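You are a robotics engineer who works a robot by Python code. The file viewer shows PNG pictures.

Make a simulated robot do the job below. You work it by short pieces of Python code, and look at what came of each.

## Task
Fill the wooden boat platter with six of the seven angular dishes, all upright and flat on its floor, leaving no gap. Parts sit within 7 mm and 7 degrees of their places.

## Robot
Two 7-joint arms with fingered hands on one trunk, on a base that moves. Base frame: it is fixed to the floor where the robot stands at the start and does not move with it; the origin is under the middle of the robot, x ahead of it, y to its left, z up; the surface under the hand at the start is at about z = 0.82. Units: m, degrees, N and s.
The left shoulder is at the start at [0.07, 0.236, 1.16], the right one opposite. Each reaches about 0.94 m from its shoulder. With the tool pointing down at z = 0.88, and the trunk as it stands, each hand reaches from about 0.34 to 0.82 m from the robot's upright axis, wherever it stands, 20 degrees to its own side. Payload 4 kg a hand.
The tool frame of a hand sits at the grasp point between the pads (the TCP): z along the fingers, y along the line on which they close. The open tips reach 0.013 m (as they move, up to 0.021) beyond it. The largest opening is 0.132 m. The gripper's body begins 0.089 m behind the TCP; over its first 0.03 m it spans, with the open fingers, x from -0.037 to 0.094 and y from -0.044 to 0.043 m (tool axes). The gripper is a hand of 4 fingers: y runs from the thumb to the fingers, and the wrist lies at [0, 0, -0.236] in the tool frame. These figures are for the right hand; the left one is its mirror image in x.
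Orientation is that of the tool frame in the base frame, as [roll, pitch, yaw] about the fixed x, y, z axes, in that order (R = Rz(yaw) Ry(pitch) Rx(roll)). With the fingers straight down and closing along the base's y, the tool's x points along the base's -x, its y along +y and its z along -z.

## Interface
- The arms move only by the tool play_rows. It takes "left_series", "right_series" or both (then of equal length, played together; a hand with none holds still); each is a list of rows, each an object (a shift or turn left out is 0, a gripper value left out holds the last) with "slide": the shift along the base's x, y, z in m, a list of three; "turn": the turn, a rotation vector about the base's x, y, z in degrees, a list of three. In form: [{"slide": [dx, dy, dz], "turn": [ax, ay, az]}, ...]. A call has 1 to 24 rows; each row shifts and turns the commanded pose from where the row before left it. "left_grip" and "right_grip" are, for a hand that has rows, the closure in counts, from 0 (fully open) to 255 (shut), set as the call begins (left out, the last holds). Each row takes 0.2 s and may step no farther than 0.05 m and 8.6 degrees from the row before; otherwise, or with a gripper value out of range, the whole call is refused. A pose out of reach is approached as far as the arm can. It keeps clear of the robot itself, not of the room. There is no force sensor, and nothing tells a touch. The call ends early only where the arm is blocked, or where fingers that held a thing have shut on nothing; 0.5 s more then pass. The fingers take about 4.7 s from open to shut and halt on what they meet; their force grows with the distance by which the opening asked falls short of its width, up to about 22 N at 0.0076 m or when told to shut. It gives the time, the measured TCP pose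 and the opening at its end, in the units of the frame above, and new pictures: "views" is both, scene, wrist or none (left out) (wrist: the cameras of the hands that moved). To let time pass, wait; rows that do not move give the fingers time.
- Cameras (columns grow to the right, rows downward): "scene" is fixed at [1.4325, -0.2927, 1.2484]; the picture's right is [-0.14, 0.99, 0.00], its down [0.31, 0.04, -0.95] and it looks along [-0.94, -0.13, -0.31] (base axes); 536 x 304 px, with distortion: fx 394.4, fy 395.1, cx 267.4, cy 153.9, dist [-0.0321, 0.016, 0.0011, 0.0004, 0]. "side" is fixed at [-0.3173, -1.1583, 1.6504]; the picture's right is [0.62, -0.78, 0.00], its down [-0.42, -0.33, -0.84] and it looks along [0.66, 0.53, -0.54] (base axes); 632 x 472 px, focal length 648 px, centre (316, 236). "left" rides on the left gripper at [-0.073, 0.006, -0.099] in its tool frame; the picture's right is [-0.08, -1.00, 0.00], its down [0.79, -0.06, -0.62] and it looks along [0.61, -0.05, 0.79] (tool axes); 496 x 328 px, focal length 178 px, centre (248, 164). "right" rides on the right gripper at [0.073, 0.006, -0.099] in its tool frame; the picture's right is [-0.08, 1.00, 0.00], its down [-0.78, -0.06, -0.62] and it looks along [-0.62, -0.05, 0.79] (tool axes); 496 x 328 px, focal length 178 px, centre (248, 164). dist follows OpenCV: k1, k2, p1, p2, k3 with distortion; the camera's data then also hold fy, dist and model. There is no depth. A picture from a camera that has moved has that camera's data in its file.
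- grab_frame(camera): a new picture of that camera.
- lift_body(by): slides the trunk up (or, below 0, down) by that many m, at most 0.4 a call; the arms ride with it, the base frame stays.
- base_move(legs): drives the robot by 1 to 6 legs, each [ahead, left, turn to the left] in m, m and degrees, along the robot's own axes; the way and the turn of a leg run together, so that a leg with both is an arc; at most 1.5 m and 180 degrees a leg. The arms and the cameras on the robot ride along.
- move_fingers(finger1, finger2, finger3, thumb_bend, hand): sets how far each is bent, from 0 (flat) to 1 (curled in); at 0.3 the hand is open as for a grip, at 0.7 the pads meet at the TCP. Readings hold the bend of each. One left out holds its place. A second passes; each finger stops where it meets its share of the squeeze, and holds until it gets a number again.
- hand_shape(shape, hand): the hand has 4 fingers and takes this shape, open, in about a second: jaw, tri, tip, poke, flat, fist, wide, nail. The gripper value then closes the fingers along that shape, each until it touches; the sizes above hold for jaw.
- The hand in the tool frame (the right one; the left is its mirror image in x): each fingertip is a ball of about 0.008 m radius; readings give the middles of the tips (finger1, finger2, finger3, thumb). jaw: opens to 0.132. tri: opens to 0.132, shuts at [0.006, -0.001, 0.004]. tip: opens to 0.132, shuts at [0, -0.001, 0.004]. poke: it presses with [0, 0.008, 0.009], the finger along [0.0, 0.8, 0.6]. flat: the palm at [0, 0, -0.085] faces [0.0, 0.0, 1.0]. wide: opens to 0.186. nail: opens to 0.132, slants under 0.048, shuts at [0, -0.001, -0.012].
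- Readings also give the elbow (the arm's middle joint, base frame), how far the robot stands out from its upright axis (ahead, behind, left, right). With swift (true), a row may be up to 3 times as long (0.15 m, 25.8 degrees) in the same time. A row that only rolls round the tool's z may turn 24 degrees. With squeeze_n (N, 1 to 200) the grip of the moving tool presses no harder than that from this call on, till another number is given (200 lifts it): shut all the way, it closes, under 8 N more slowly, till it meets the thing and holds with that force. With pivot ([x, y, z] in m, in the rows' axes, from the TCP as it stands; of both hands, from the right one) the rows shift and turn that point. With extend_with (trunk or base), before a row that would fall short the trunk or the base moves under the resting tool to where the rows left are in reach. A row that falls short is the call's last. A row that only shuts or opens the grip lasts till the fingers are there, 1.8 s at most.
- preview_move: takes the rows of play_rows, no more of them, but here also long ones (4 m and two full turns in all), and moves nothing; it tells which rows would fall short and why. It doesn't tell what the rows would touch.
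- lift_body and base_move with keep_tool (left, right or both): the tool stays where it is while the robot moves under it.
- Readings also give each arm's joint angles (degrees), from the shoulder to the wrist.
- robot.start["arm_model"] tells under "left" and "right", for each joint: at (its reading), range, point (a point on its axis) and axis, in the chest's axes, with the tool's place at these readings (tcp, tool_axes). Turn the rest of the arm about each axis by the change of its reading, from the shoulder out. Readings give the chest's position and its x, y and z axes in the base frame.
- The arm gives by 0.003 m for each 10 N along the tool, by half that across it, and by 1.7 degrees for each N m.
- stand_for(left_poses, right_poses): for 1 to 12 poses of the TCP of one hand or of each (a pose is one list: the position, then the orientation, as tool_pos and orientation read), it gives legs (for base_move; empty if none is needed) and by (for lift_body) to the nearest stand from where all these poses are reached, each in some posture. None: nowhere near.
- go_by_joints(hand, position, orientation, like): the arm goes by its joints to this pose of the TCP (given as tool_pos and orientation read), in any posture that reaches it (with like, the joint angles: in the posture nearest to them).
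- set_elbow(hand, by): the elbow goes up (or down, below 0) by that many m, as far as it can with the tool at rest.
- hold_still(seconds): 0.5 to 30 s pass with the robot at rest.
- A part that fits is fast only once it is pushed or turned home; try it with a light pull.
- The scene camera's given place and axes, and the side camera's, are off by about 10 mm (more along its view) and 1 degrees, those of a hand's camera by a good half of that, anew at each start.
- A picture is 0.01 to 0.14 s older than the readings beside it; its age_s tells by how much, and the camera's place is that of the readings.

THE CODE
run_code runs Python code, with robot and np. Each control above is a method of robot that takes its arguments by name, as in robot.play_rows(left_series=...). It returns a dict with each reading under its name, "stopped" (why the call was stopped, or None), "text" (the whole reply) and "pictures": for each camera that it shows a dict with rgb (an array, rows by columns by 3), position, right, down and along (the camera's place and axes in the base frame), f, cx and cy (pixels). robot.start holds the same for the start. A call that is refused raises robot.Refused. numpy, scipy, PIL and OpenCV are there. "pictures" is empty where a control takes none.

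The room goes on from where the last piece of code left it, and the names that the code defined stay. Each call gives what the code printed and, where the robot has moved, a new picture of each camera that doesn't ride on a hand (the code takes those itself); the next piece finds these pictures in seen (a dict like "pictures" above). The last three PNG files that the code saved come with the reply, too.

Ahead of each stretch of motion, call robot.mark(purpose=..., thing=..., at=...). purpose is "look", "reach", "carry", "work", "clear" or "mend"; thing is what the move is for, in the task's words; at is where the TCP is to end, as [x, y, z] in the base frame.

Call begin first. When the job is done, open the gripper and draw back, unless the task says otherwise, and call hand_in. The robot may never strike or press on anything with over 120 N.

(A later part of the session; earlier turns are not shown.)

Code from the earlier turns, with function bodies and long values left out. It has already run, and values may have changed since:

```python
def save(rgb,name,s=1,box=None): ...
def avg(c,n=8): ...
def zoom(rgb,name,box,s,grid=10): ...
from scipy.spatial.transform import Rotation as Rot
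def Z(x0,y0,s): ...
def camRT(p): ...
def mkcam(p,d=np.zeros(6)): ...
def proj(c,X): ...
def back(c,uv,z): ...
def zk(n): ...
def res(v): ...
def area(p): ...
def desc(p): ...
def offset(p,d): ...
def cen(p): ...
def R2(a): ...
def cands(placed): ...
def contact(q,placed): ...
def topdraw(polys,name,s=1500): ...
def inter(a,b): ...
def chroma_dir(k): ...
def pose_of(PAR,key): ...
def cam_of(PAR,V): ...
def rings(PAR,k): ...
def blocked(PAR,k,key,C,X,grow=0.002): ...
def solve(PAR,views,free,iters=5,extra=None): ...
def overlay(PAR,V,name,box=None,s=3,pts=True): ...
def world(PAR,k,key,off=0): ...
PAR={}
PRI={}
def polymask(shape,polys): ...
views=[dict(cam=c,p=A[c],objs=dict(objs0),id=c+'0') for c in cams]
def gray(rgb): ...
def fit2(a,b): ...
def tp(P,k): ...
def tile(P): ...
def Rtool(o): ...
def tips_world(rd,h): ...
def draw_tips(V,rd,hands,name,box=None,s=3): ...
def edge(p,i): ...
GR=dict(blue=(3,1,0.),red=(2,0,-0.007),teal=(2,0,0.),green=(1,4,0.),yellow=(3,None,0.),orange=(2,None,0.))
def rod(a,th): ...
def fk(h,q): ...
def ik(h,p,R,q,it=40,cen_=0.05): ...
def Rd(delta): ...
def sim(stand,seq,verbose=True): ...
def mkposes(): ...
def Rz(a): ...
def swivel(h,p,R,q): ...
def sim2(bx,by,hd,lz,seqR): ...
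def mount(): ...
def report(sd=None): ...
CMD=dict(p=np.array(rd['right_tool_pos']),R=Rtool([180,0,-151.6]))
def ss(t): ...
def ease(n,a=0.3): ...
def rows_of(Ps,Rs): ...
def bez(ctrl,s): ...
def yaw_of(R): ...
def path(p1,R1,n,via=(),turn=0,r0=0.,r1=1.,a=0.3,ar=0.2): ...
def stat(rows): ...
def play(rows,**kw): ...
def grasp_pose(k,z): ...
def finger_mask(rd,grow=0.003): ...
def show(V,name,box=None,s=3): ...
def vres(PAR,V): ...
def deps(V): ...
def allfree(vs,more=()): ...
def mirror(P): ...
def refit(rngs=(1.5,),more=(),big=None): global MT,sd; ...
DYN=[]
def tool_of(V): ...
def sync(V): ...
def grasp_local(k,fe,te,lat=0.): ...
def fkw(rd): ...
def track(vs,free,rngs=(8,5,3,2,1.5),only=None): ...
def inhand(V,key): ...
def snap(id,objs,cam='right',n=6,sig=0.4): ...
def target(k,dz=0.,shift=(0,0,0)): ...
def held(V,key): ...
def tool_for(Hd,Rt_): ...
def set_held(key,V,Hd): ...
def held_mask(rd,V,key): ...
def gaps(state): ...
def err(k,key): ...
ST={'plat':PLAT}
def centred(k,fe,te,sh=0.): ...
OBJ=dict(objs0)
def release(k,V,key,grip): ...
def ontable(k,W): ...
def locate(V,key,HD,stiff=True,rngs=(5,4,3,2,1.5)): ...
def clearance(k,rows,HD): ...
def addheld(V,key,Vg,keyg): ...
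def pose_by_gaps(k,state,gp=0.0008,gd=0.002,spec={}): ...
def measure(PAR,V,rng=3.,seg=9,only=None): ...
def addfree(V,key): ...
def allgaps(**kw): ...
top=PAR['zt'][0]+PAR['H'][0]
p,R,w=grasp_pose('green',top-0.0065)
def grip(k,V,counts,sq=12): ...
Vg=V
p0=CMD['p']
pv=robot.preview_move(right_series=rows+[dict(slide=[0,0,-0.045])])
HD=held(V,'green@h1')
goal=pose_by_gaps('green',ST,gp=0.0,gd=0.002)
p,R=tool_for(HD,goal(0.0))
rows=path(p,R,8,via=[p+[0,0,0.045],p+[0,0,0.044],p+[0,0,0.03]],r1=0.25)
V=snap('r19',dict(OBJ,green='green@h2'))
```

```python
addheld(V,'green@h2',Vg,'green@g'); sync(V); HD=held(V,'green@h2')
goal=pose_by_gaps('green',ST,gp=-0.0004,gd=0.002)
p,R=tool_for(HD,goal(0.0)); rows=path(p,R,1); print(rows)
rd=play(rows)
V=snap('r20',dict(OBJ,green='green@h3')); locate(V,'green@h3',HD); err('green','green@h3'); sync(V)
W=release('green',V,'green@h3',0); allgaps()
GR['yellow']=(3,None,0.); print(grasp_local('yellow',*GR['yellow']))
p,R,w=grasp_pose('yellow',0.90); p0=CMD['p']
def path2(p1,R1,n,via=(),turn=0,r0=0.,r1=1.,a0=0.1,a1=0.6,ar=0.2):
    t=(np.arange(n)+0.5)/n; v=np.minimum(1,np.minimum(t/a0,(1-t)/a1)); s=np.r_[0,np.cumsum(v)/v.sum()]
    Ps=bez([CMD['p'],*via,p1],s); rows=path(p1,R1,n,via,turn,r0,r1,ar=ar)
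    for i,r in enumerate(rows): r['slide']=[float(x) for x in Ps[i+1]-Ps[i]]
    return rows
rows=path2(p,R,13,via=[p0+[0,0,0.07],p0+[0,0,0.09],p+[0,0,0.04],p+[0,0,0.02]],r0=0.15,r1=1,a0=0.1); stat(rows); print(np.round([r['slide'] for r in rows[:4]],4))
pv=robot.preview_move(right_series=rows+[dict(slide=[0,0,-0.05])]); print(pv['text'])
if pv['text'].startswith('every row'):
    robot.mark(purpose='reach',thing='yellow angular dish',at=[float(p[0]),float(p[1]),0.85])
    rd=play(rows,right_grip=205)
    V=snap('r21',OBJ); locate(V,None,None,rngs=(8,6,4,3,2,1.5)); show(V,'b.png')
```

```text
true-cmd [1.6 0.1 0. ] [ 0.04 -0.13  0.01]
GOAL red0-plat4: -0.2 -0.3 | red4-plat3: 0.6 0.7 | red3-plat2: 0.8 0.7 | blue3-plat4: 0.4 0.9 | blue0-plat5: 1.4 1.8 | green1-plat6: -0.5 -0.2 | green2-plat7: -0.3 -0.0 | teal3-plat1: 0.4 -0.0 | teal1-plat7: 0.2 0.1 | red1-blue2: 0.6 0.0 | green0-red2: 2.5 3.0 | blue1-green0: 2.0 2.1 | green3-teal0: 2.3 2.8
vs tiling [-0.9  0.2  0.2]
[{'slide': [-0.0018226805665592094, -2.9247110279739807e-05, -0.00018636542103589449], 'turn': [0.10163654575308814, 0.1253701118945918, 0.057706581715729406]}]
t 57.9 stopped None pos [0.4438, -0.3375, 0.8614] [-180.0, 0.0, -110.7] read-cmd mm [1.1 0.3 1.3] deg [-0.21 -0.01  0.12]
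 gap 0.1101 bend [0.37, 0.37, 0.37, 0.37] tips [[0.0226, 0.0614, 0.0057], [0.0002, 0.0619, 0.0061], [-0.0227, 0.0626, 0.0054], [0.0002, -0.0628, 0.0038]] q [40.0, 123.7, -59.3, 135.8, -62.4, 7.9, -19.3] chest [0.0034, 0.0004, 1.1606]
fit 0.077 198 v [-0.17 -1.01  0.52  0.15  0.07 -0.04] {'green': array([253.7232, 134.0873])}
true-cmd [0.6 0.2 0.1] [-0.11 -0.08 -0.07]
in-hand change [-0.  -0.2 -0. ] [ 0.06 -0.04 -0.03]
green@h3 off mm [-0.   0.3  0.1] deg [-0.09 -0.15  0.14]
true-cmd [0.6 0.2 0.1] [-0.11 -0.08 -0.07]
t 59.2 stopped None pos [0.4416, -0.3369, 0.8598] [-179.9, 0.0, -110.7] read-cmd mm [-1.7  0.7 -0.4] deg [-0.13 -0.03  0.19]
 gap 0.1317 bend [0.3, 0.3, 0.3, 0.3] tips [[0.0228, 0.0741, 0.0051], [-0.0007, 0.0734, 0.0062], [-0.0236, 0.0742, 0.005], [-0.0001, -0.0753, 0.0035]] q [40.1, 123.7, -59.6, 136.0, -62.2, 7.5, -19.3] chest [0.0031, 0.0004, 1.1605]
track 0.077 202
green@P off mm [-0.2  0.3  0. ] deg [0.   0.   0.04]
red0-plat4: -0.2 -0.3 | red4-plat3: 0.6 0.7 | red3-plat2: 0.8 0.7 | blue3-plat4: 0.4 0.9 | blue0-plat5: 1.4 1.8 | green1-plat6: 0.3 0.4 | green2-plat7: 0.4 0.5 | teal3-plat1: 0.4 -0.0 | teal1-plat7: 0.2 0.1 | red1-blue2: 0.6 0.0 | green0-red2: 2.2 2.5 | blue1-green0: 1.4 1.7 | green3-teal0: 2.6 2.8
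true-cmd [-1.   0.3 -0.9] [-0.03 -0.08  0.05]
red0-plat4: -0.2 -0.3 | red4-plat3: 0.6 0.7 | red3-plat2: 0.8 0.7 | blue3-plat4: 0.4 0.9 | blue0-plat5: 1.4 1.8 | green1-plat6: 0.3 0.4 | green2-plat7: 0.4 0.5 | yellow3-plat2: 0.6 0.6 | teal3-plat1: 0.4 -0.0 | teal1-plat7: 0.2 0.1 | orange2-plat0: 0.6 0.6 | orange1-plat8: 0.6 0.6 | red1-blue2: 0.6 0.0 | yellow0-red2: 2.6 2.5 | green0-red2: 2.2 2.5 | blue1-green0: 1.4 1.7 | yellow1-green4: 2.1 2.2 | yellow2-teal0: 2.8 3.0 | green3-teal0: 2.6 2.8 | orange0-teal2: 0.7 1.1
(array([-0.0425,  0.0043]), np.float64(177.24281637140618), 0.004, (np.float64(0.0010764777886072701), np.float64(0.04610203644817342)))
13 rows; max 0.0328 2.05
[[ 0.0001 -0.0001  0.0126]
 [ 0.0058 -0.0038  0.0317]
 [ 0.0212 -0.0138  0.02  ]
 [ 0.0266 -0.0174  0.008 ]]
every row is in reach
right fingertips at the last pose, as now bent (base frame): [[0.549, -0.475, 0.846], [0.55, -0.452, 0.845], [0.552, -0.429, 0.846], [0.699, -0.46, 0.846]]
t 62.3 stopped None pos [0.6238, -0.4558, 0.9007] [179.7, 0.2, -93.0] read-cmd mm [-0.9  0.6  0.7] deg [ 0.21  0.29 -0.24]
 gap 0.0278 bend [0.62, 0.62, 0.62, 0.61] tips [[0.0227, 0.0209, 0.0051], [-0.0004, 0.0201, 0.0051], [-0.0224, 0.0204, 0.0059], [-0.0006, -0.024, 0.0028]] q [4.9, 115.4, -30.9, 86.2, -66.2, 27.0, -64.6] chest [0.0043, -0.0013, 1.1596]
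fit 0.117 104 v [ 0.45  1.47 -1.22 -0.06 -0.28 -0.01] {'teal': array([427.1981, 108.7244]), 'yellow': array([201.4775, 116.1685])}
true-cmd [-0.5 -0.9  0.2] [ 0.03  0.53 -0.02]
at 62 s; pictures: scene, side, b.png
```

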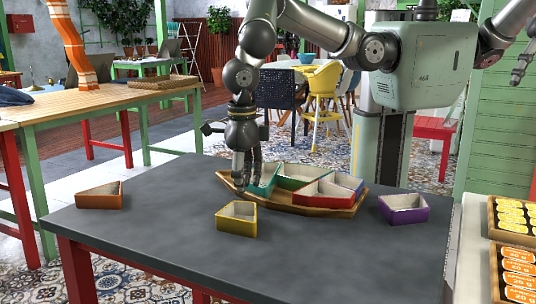

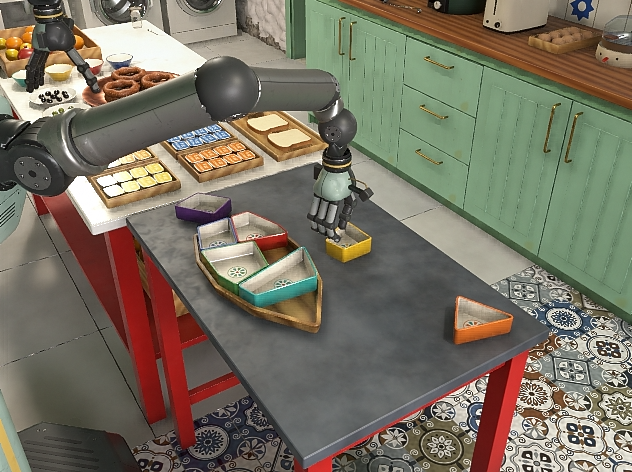

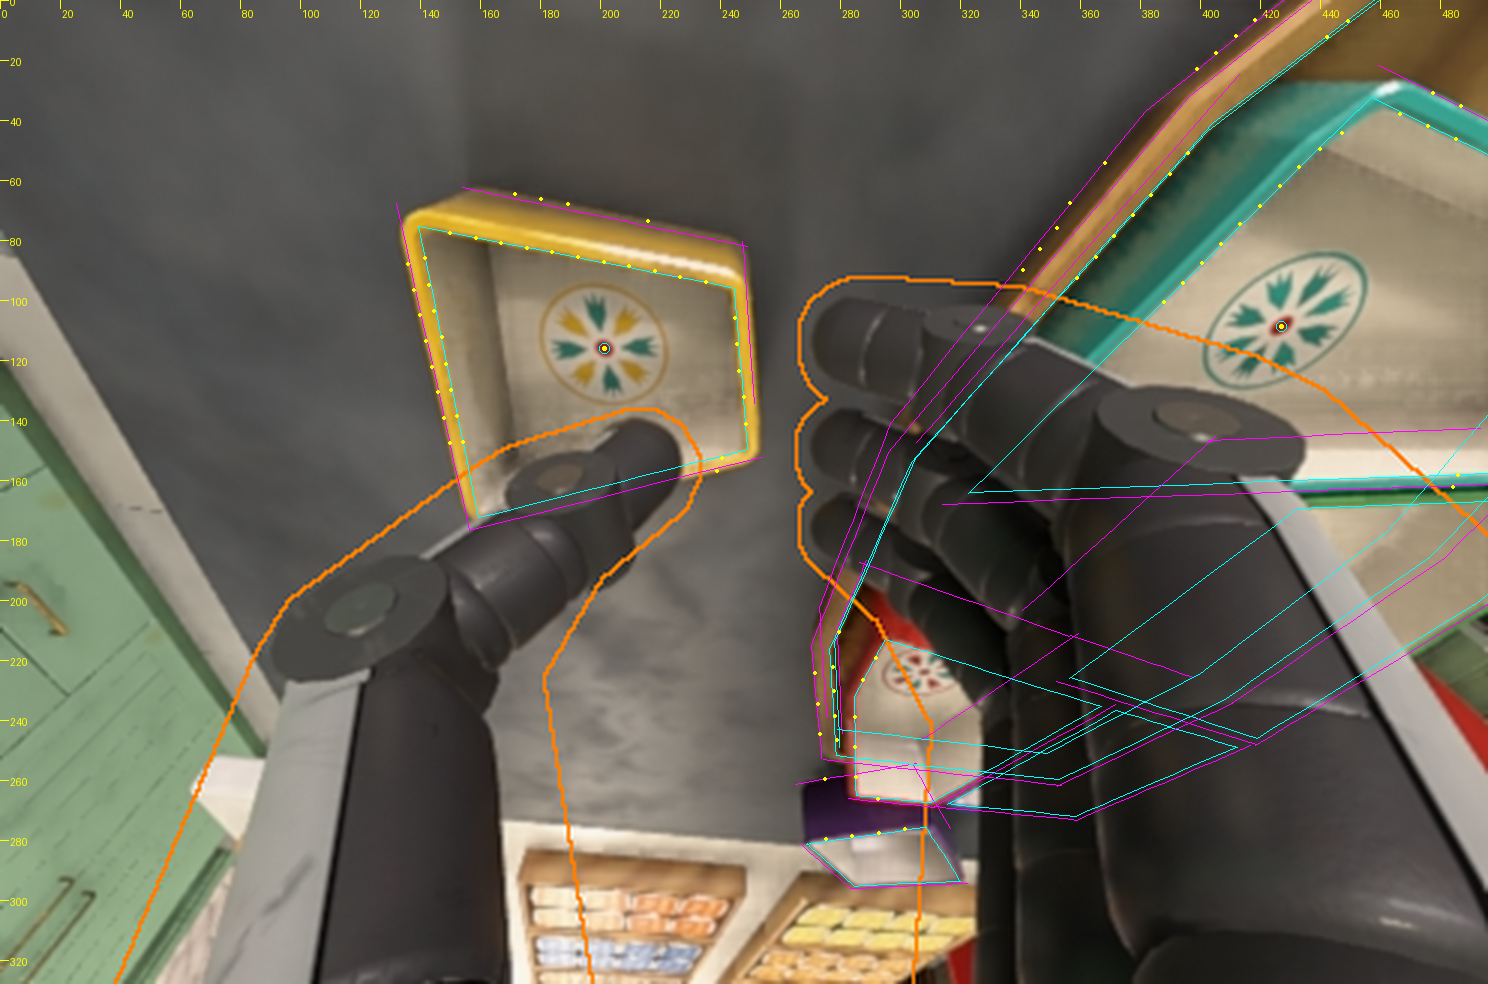

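```python
views.append(V); refit((3,2,1.5),big=[V]); report(); allgaps(); print(desc(PAR['sh_yellow'].reshape(-1,2)))
sync(V); top=PAR['zt'][0]+PAR['H'][0]
p,R,w=grasp_pose('yellow',top-0.007); print(p,w)
rows=path(p,R,5,via=[p+[0,0,0.04]],r1=0.6); stat(rows)
rd=play(rows,right_grip=220)
V=snap('r22',OBJ); locate(V,None,None); views.append(V); print('in tool',CMD['R'].T@(tool_of(V)[0]-p)); sync(V); show(V,'a.png')
```

```text
0.07972927834626886 4907
{'H': 37.42, 'fz': 5.45, 'hw': 0.46, 'pH': 24.55, 'pc': 2.02, 'pf': 10.38, 'ph': 3.73, 'pib': -2.66, 'pt': 7.89, 'ptb': 2.21, 'rb': 4.98, 'ro': 0.71, 't': 3.96, 'tb': 3.78, 'zt': 819.21, 'gd': 9.6, 'gp': 7.14}
cam_right [-0.0007  0.0037  0.0134] [-0.5324  0.3011  0.4981]
r18 [ 1.  -0.2 -0.4] [-0.01  0.04 -0.11] 171 0.18
r19 [0.1 0.3 0.2] [0.15 0.05 0.04] 186 0.12
rel_green [ 0.5 -0.2 -0.6] [ 0.19 -0.01 -0.11] 207 0.15
r21 [ 0.7  1.2 -1.1] [-0.04 -0.13 -0.07] 107 0.2
red0-plat4: -0.2 -0.3 | red4-plat3: 0.5 0.6 | red3-plat2: 0.7 0.7 | blue3-plat4: 0.4 0.9 | blue0-plat5: 1.4 1.8 | green1-plat6: 0.3 0.5 | green2-plat7: 0.7 0.8 | yellow3-plat2: 0.6 0.6 | teal3-plat1: 0.4 0.1 | teal1-plat7: 0.2 0.1 | orange2-plat0: 0.5 0.5 | orange1-plat8: 0.5 0.5 | red1-blue2: 0.6 -0.1 | yellow0-red2: 2.3 2.4 | green0-red2: 1.7 2.1 | blue1-green0: 0.9 1.2 | yellow1-green4: 1.9 2.0 | yellow2-teal0: 2.5 2.4 | green3-teal0: 2.7 2.8 | orange0-teal2: 0.9 1.1
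area 53.1 L [73.  87.9 91.8 47. ] ang [105.2  87.5  65.  102.4]
true-cmd [-0.7 -0.9  0.2] [ 0.05  0.45 -0.16]
[ 0.6247 -0.4567  0.8496] 0.004
5 rows; max 0.0138 0.21
t 63.7 stopped None pos [0.6252, -0.4554, 0.8496] [-179.9, 0.2, -92.5] read-cmd mm [ 0.5  1.3 -0. ] deg [ 0.2  -0.11  0.08]
 gap 0.0179 bend [0.64, 0.65, 0.65, 0.65] tips [[0.0232, 0.0172, 0.0049], [0.0002, 0.0162, 0.005], [-0.0222, 0.0175, 0.0052], [0.0002, -0.019, 0.0041]] q [3.7, 110.6, -32.6, 86.0, -62.2, 22.6, -64.0] chest [0.0041, -0.0014, 1.1596]
fit 0.096 101 v [ 0.17 -0.6   0.5  -0.09 -0.07 -0.02] {}
true-cmd [ 0.4  0.6 -0.2] [ 0.23 -0.05  0.12]
in tool [-0.0006 -0.0004  0.0002]
true-cmd [ 0.4  0.6 -0.2] [ 0.23 -0.05  0.12]
at 64 s; pictures: scene, side, a.png
```

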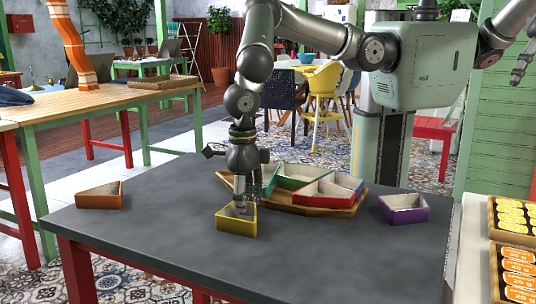

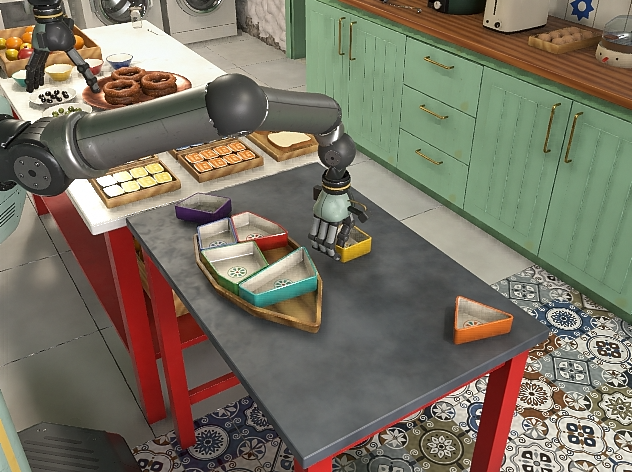

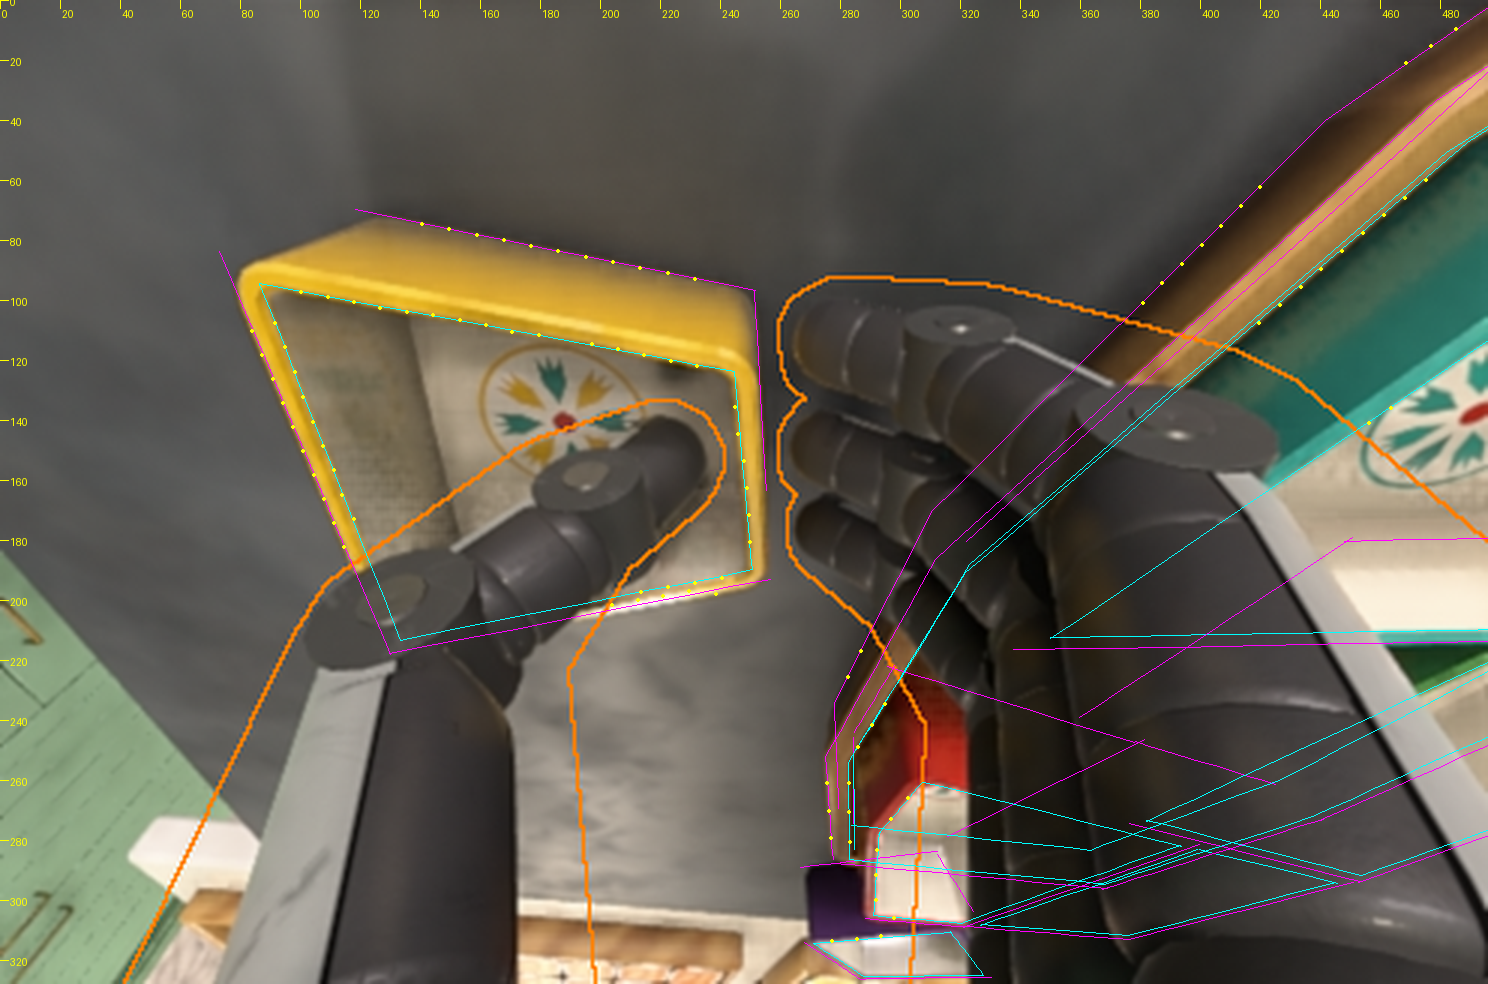

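```python
lib=open('lib.py').read()
lib=lib.replace("len(PAR[key])==6 and V['cam']=='right'","len(PAR[key])==6 and V['cam']=='right' and k not in('yellow','orange')"); open('lib.py','w').write(lib); exec(lib)
_measure=measure
def measure(PAR,V,rng=3.,seg=9,only=None):
    n=_measure(PAR,V,rng,seg,only)
    if rng>2.5: V['meas']={k:m for k,m in V['meas'].items() if k[1]!='ot' or k[0]=='plat'}
    return n
Vp=V; V=grip('yellow',V,255,sq=200)
PAR['yellow@g6']=np.r_[PAR['yellow@g'],PAR['zt'],0,0]; V6=dict(V,objs=dict(V['objs'],yellow='yellow@g6')); s_=track([V6],['yellow@g6'],only=['yellow']); print(np.round((PAR['yellow@g6']-np.r_[PAR['yellow@0'],PAR['zt'],0,0])*[1e3,1e3,57.3,1e3,57.3,57.3],1),s_)
show(V6,'a.png'); zoom(avg('side',4)['rgb'],'b.png',(290,180,400,280),9)
```

```text
t 65.5 stopped None pos [0.6252, -0.4556, 0.8492] [-179.9, 0.2, -92.5] read-cmd mm [ 0.1  0.5 -0.2] deg [-0.04 -0.05 -0.04]
 gap 0.0002 bend [0.7, 0.7, 0.7, 0.71] tips [[0.0231, 0.0076, 0.0044], [-0.0002, 0.0065, 0.0048], [-0.0229, 0.0079, 0.0047], [-0.0004, -0.0076, 0.0033]] q [3.5, 110.6, -32.6, 86.0, -62.2, 22.6, -64.0] chest [0.0044, -0.0014, 1.1596]
track 0.113 106
moved [ 0.8  0.2 -0. ] [ 0.0027 -0.043  -0.0076] {'yellow': array([187.2621, 141.2591])}
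track 0.096 66
[0.7 0.4 0.2 0.1 0.4 0.1] {'yellow@g6': array([0.0002, 0.0001, 0.0029, 0.0002, 0.0029, 0.0045])}
at 66 s; pictures: scene, side, a.png, b.png
```

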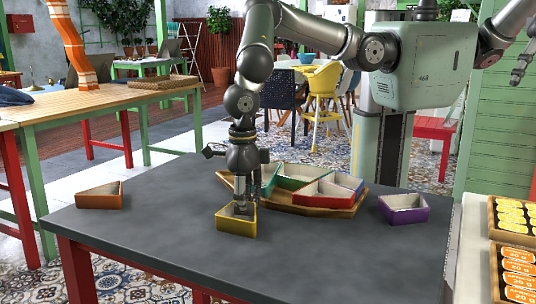

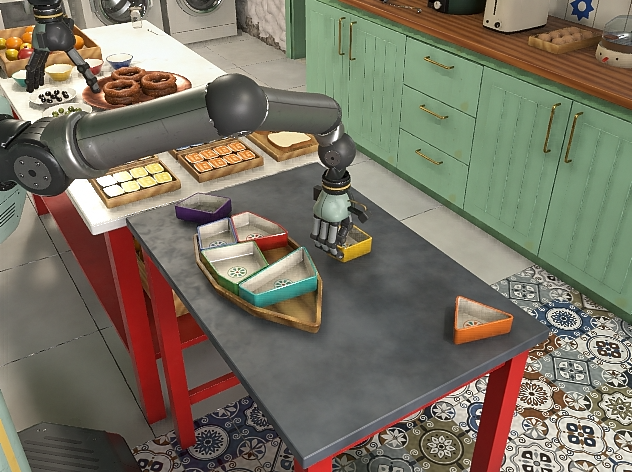

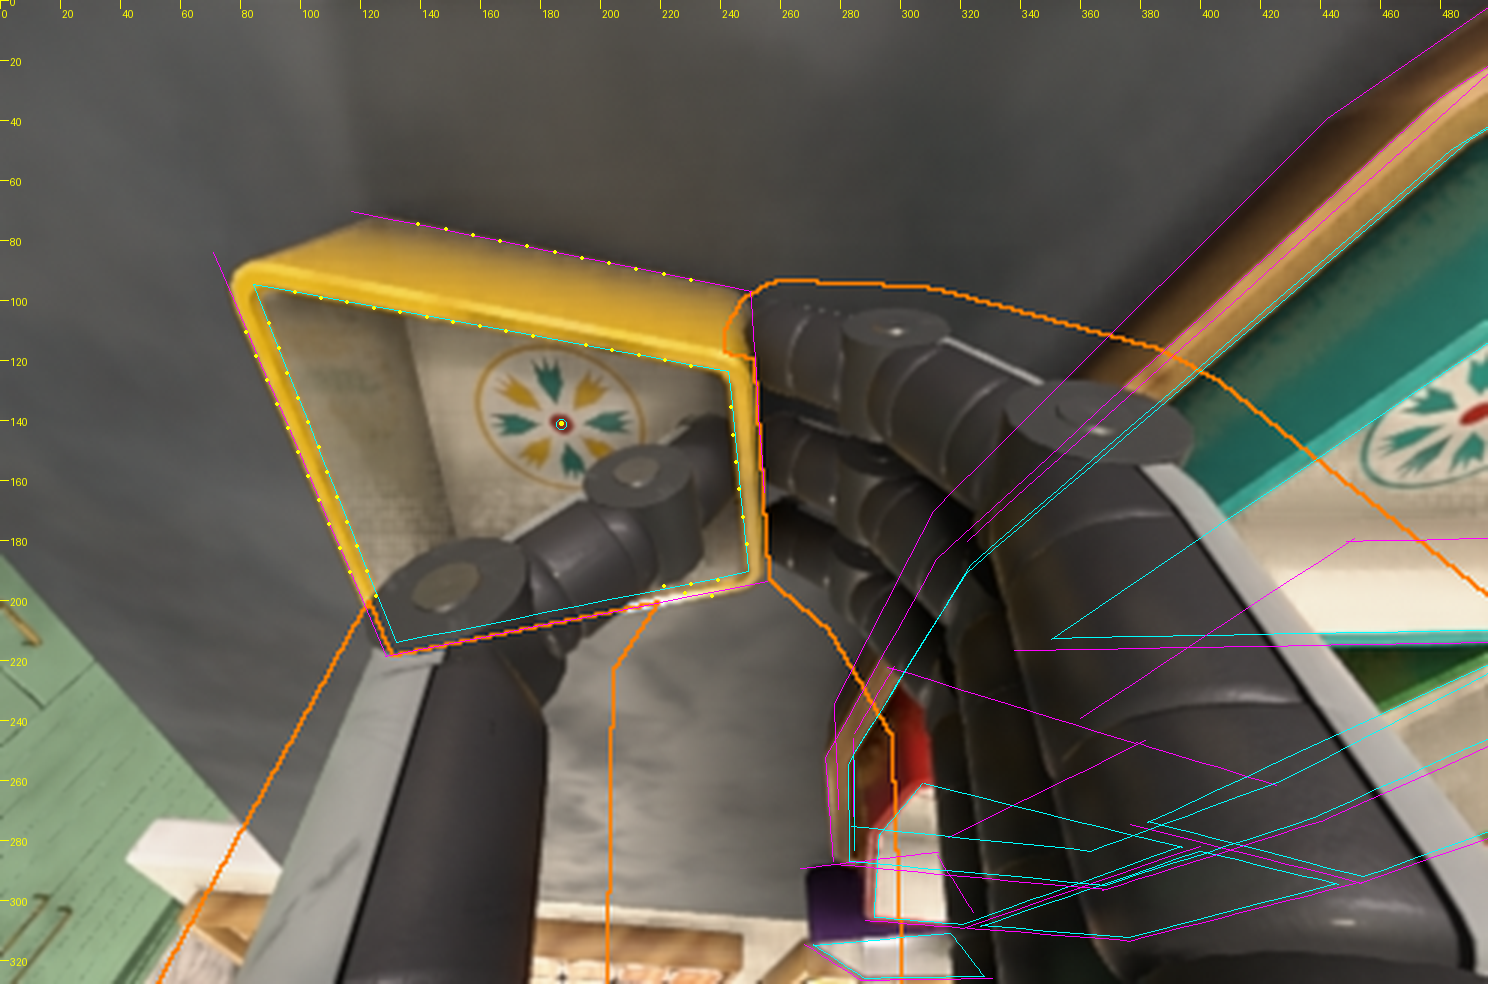

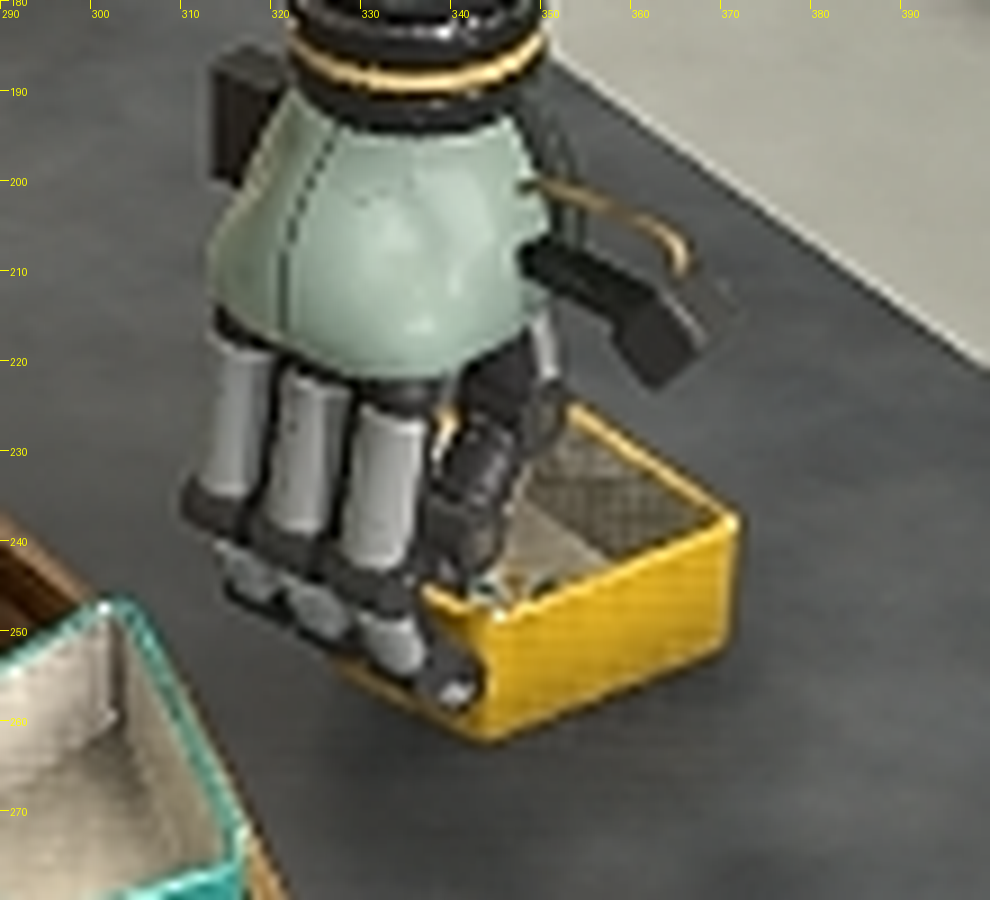

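```python
views.append(V); DYN.append('yellow@g'); Vg=V; sync(V); HD=held(V,'yellow@g')
goal=pose_by_gaps('yellow',ST,gp=0.0003,gd=0.0022)
pg,Rg=tool_for(HD,goal(0.0)); print(pg,yaw_of(Rg)-yaw_of(CMD['R']))
p0=CMD['p']; rows=path(p0+[0,0,0.06],Rz(-16)@CMD['R'],6,r0=0.33,ar=0.3); stat(rows)
pv=robot.preview_move(right_series=rows+[dict(slide=[float(x) for x in (pg+[0,0,0.05]-p0-[0,0,0.06])/4],turn=[0,0,-45]) for i in range(4)]+[dict(slide=[0,0,-0.05])]); print(pv['text'])
if pv['text'].startswith('every row'):
    robot.mark(purpose='carry',thing='yellow angular dish',at=[float(x) for x in pg])
    rd=play(rows)
    V=snap('r23',dict(OBJ,yellow='yellow@h0')); locate(V,'yellow@h0',HD,stiff=False,rngs=(10,8,6,4,3,2,1.5)); show(V,'a.png'); zoom(avg('scene',4)['rgb'],'b.png',(180,120,320,250),8)
```

```text
true-cmd [ 0.   0.3 -0.4] [-0.05  0.01  0.01]
GOAL red0-plat4: -0.2 -0.3 | red4-plat3: 0.5 0.6 | red3-plat2: 0.7 0.7 | blue3-plat4: 0.4 0.9 | blue0-plat5: 1.4 1.8 | green1-plat6: 0.3 0.5 | green2-plat7: 0.7 0.8 | yellow3-plat2: 0.2 0.3 | teal3-plat1: 0.4 0.1 | teal1-plat7: 0.2 0.1 | red1-blue2: 0.6 -0.1 | yellow0-red2: 2.3 2.3 | green0-red2: 1.7 2.1 | blue1-green0: 0.9 1.2 | yellow1-green4: 2.2 2.3 | yellow2-teal0: 2.4 2.3 | green3-teal0: 2.7 2.8
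vs tiling [ 0.3 -0.1 -0. ]
[ 0.5794 -0.3857  0.8594] 165.96292817011738
6 rows; max 0.0142 5.65
every row is in reach
right fingertips at the last pose, as now bent (base frame): [[0.593, -0.366, 0.855], [0.586, -0.388, 0.855], [0.579, -0.409, 0.855], [0.572, -0.383, 0.857]]
t 67.3 stopped None pos [0.624, -0.4553, 0.9096] [-179.9, 0.0, -108.5] read-cmd mm [-1.1  0.5  0.6] deg [-0.2  -0.01 -0.05]
 gap 0.0002 bend [0.7, 0.7, 0.7, 0.71] tips [[0.0231, 0.0076, 0.0044], [-0.0002, 0.0065, 0.0048], [-0.0229, 0.0079, 0.0047], [-0.0001, -0.0086, 0.0026]] q [7.6, 114.7, -30.2, 86.2, -69.4, 25.6, -50.2] chest [0.0045, -0.0015, 1.1596]
fit 0.131 138 v [ 1.73 -0.37 -1.68 -0.23  0.24 -0.17] {'teal': array([443.3355,  51.6896]), 'yellow': array([187.9821, 140.5629]), 'green': array([452.773 , 146.9218])}
true-cmd [-1.1 -1.5  1.4] [-0.41 -0.11 -0.21]
in-hand change [-0.1  0.8  0.4] [-1.67 -0.25 -0.21]
at 67 s; pictures: scene, side, a.png, b.png
```

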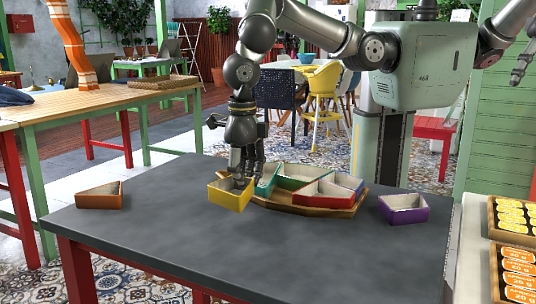

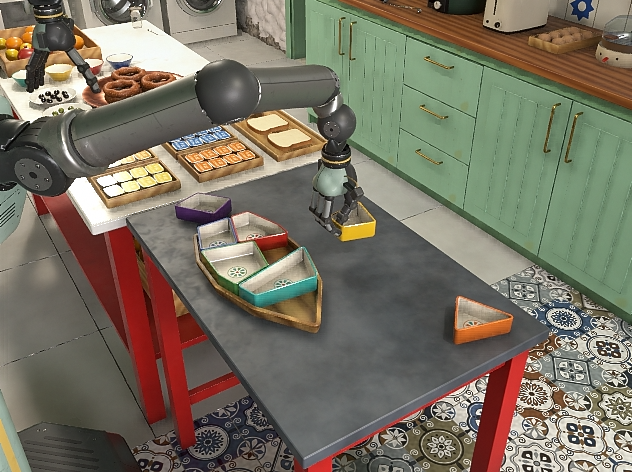

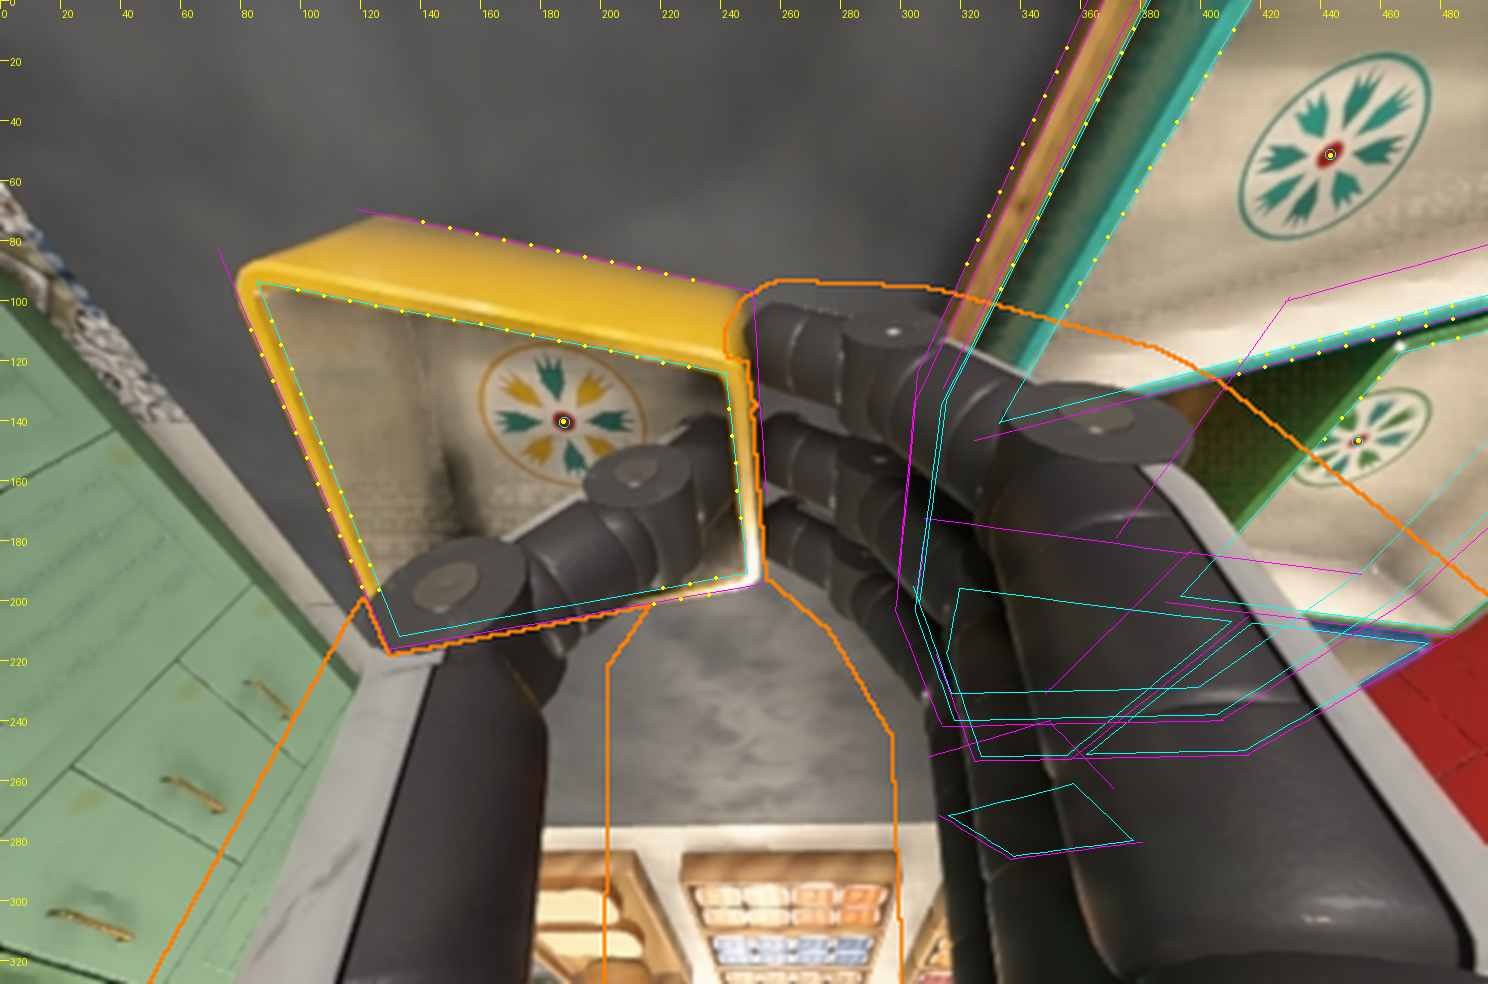

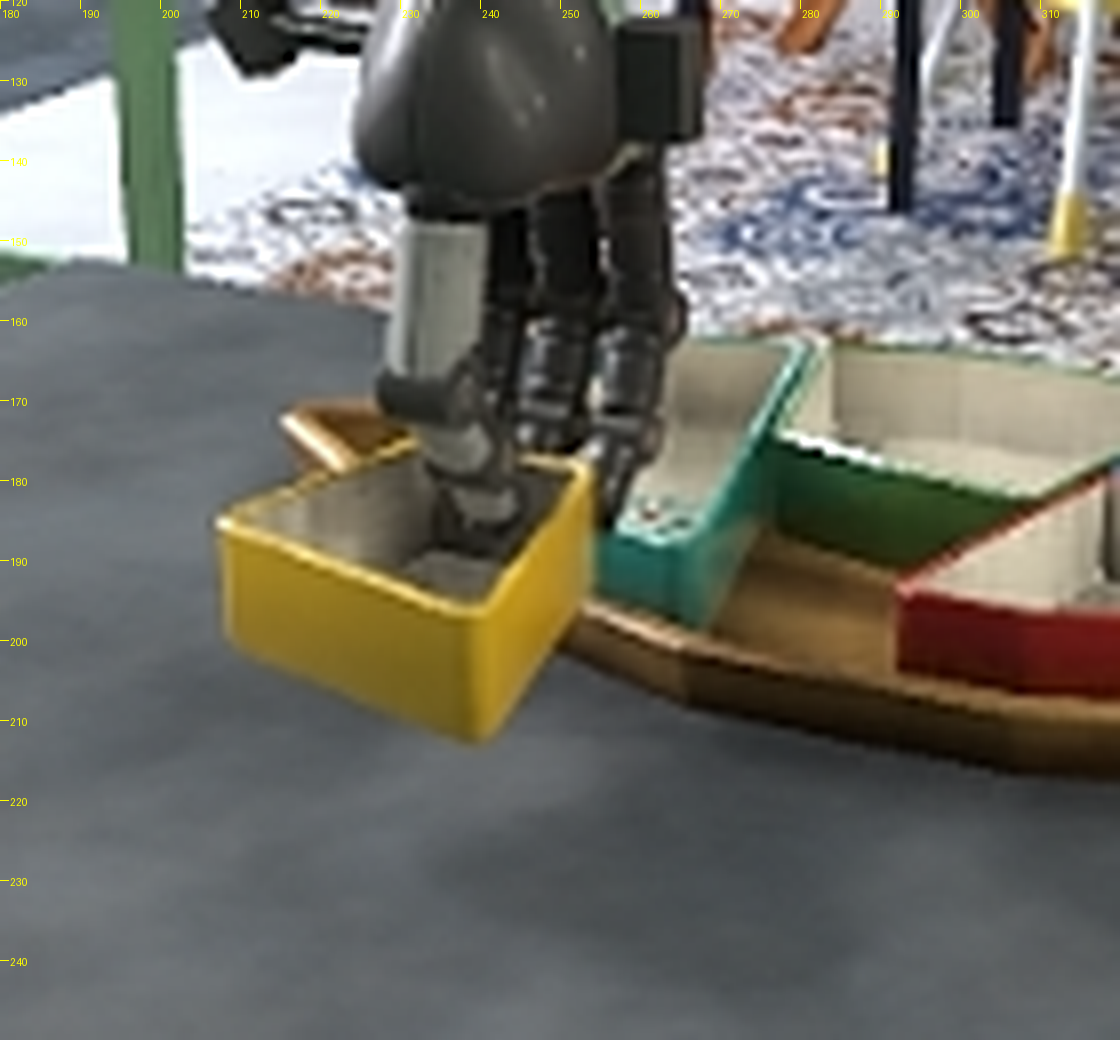

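```python
sync(V); HD=held(V,'yellow@h0')
p,R=tool_for(HD,goal(0.046)); p0=CMD['p']
rows=path(p,R,24,via=[p0+[0,0,0.025],p+[0,0,0.03]],turn=-178,ar=0.125,a=0.15); stat(rows)
pv=robot.preview_move(right_series=rows); print(pv['text'])
if pv['text'].startswith('every row') and clearance('yellow',rows,HD)>5:
    rd=play(rows)
    V=snap('r24',dict(OBJ,yellow='yellow@h1')); locate(V,'yellow@h1',HD,stiff=False,rngs=(8,6,4,3,2,1.5)); err('yellow','yellow@h1'); gaps(dict(ST,yellow='yellow@h1'))
    show(V,'a.png')
```

```text
true-cmd [-1.1 -1.5  1.4] [-0.41 -0.11 -0.21]
24 rows; max 0.005 8.48
every row is in reach
right fingertips at the last pose, as now bent (base frame): [[0.594, -0.364, 0.899], [0.587, -0.386, 0.899], [0.581, -0.408, 0.899], [0.572, -0.381, 0.901]]
clearance [None, None, None, None, None, None, None, None, 53, 30, 31, 31, 30, 30, 29, 28, 26, 24, 22, 18, 14, 11, 9, 9]
t 72.5 stopped None pos [0.5796, -0.3846, 0.904] [-177.8, 0.1, 73.3] read-cmd mm [ 0.2  1.3 -0.6] deg [-0.01  0.53  0.  ]
 gap 0.0002 bend [0.7, 0.7, 0.7, 0.71] tips [[0.0231, 0.0076, 0.0044], [-0.0002, 0.0065, 0.0048], [-0.0229, 0.0079, 0.0047], [-0.0001, -0.0086, 0.0026]] q [15.5, 115.1, -31.6, 103.0, -71.7, 21.7, 141.0] chest [0.0043, -0.0012, 1.1595]
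fit 0.151 135 v [-0.04 -0.74 -0.16 -0.06  0.1   0.33] {'yellow': array([188.2704, 140.4088])}
true-cmd [ 2.5  1.2 -0.7] [-0.    0.65  0.21]
in-hand change [0.2 0.1 0.2] [-0.18  0.57 -0.08]
yellow@h1 off mm [ 2.6  1.  45.5] deg [0.49 0.32 0.26]
red0-plat4: -0.2 -0.3 | red4-plat3: 0.5 0.6 | red3-plat2: 0.7 0.7 | blue3-plat4: 0.4 0.9 | blue0-plat5: 1.4 1.8 | green1-plat6: 0.3 0.5 | green2-plat7: 0.7 0.8 | yellow3-plat2: -1.8 -1.4 | teal3-plat1: 0.4 0.1 | teal1-plat7: 0.2 0.1 | red1-blue2: 0.6 -0.1 | yellow0-red2: -0.1 0.4 | green0-red2: 1.7 2.1 | blue1-green0: 0.9 1.2 | yellow1-green4: 3.5 4.0 | yellow2-teal0: 3.4 3.8 | green3-teal0: 2.7 2.8
at 73 s; pictures: scene, side, a.png
```

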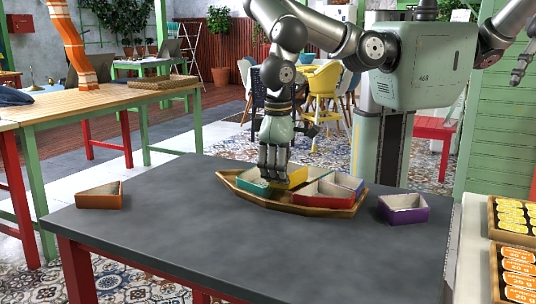

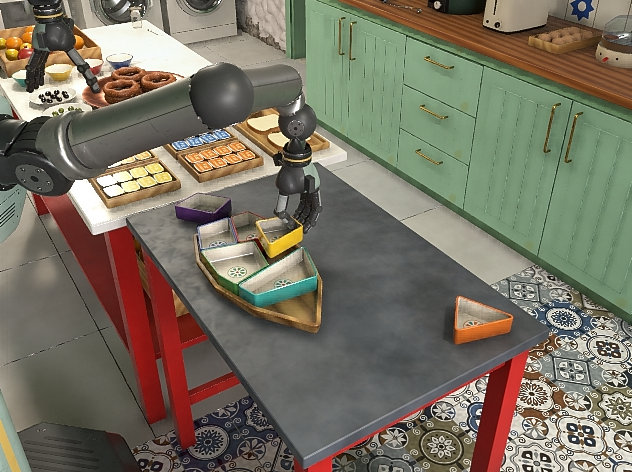

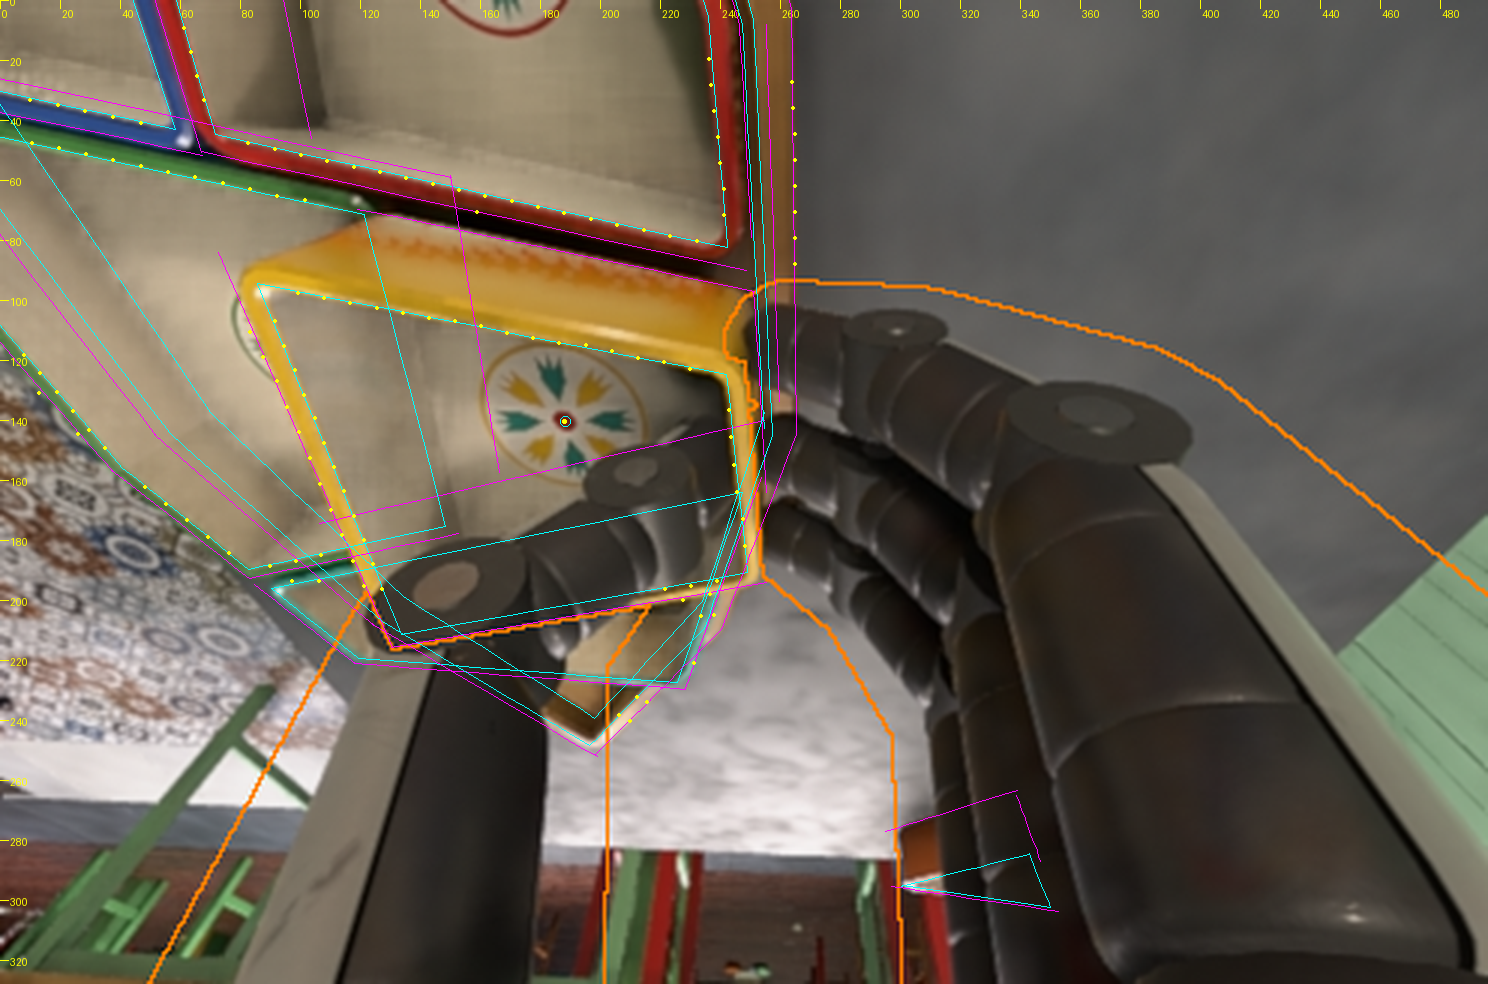

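```python
locate(V,'yellow@h1',HD,stiff=True); err('yellow','yellow@h1'); addfree(V,'yellow@h1'); sync(V); HD=held(V,'yellow@h1')
goal=pose_by_gaps('yellow',ST,gp=0.0007,gd=0.002)
p,R=tool_for(HD,goal(0.0)); rows=path(p,R,9,via=[p+[0,0,0.045],p+[0,0,0.044],p+[0,0,0.03]],r1=0.25); stat(rows)
rd=play(rows)
V=snap('r25',dict(OBJ,yellow='yellow@h2')); locate(V,'yellow@h2',HD,stiff=False); err('yellow','yellow@h2'); allgaps(yellow='yellow@h2'); show(V,'a.png'); zoom(avg('side',4)['rgb'],'b.png',(180,200,340,335),8)
```

```text
fit 0.138 136 v [-0.04 -0.73 -0.16 -0.06  0.1   0.33] {'yellow': array([188.2591, 140.3913])}
true-cmd [ 2.5  1.2 -0.7] [-0.    0.65  0.21]
in-hand change [-0.1  0.1  0.2] [-0.07  0.2  -0.1 ]
yellow@h1 off mm [ 2.4  0.7 45.5] deg [0.17 0.53 0.3 ]
true-cmd [ 2.5  1.2 -0.7] [-0.    0.65  0.21]
GOAL red0-plat4: -0.2 -0.3 | red4-plat3: 0.5 0.6 | red3-plat2: 0.7 0.7 | blue3-plat4: 0.4 0.9 | blue0-plat5: 1.4 1.8 | green1-plat6: 0.3 0.5 | green2-plat7: 0.7 0.8 | yellow3-plat2: 0.5 0.6 | teal3-plat1: 0.4 0.1 | teal1-plat7: 0.2 0.1 | red1-blue2: 0.6 -0.1 | yellow0-red2: 2.4 2.4 | green0-red2: 1.7 2.1 | blue1-green0: 0.9 1.2 | yellow1-green4: 1.9 2.1 | yellow2-teal0: 2.4 2.3 | green3-teal0: 2.7 2.8
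vs tiling [ 0.  -0.1  0. ]
9 rows; max 0.0073 0.31
t 74.8 stopped None pos [0.578, -0.3836, 0.8593] [-178.5, 0.3, 73.3] read-cmd mm [-1.2  2.   0.5] deg [-0.23 -0.21  0.08]
 gap 0.0002 bend [0.7, 0.7, 0.7, 0.71] tips [[0.0231, 0.0076, 0.0044], [-0.0002, 0.0065, 0.0048], [-0.0229, 0.0079, 0.0047], [-0.0001, -0.0086, 0.0026]] q [15.9, 111.7, -36.5, 103.8, -67.4, 16.5, 142.2] chest [0.0043, -0.0013, 1.1595]
fit 0.09 146 v [ 0.33 -0.6   0.6  -0.04  0.06  0.11] {'yellow': array([188.1143, 140.5075]), 'green': array([ 57.8824, 138.7941])}
true-cmd [0.4 0.3 0.1] [-0.28 -0.19  0.22]
in-hand change [ 0.4  0.  -0.2] [-0.03  0.36 -0.03]
yellow@h2 off mm [0.6 0.3 0.1] deg [ 0.06 -0.32  0.25]
red0-plat4: -0.2 -0.3 | red4-plat3: 0.5 0.6 | red3-plat2: 0.7 0.7 | blue3-plat4: 0.4 0.9 | blue0-plat5: 1.4 1.8 | green1-plat6: 0.3 0.5 | green2-plat7: 0.7 0.8 | yellow3-plat2: -0.1 0.2 | teal3-plat1: 0.4 0.1 | teal1-plat7: 0.2 0.1 | orange2-plat0: 0.5 0.5 | orange1-plat8: 0.5 0.5 | red1-blue2: 0.6 -0.1 | yellow0-red2: 1.6 2.0 | green0-red2: 1.7 2.1 | blue1-green0: 0.9 1.2 | yellow1-green4: 2.1 2.7 | yellow2-teal0: 2.6 2.9 | green3-teal0: 2.7 2.8 | orange0-teal2: 0.9 1.1
at 75 s; pictures: scene, side, a.png, b.png
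```

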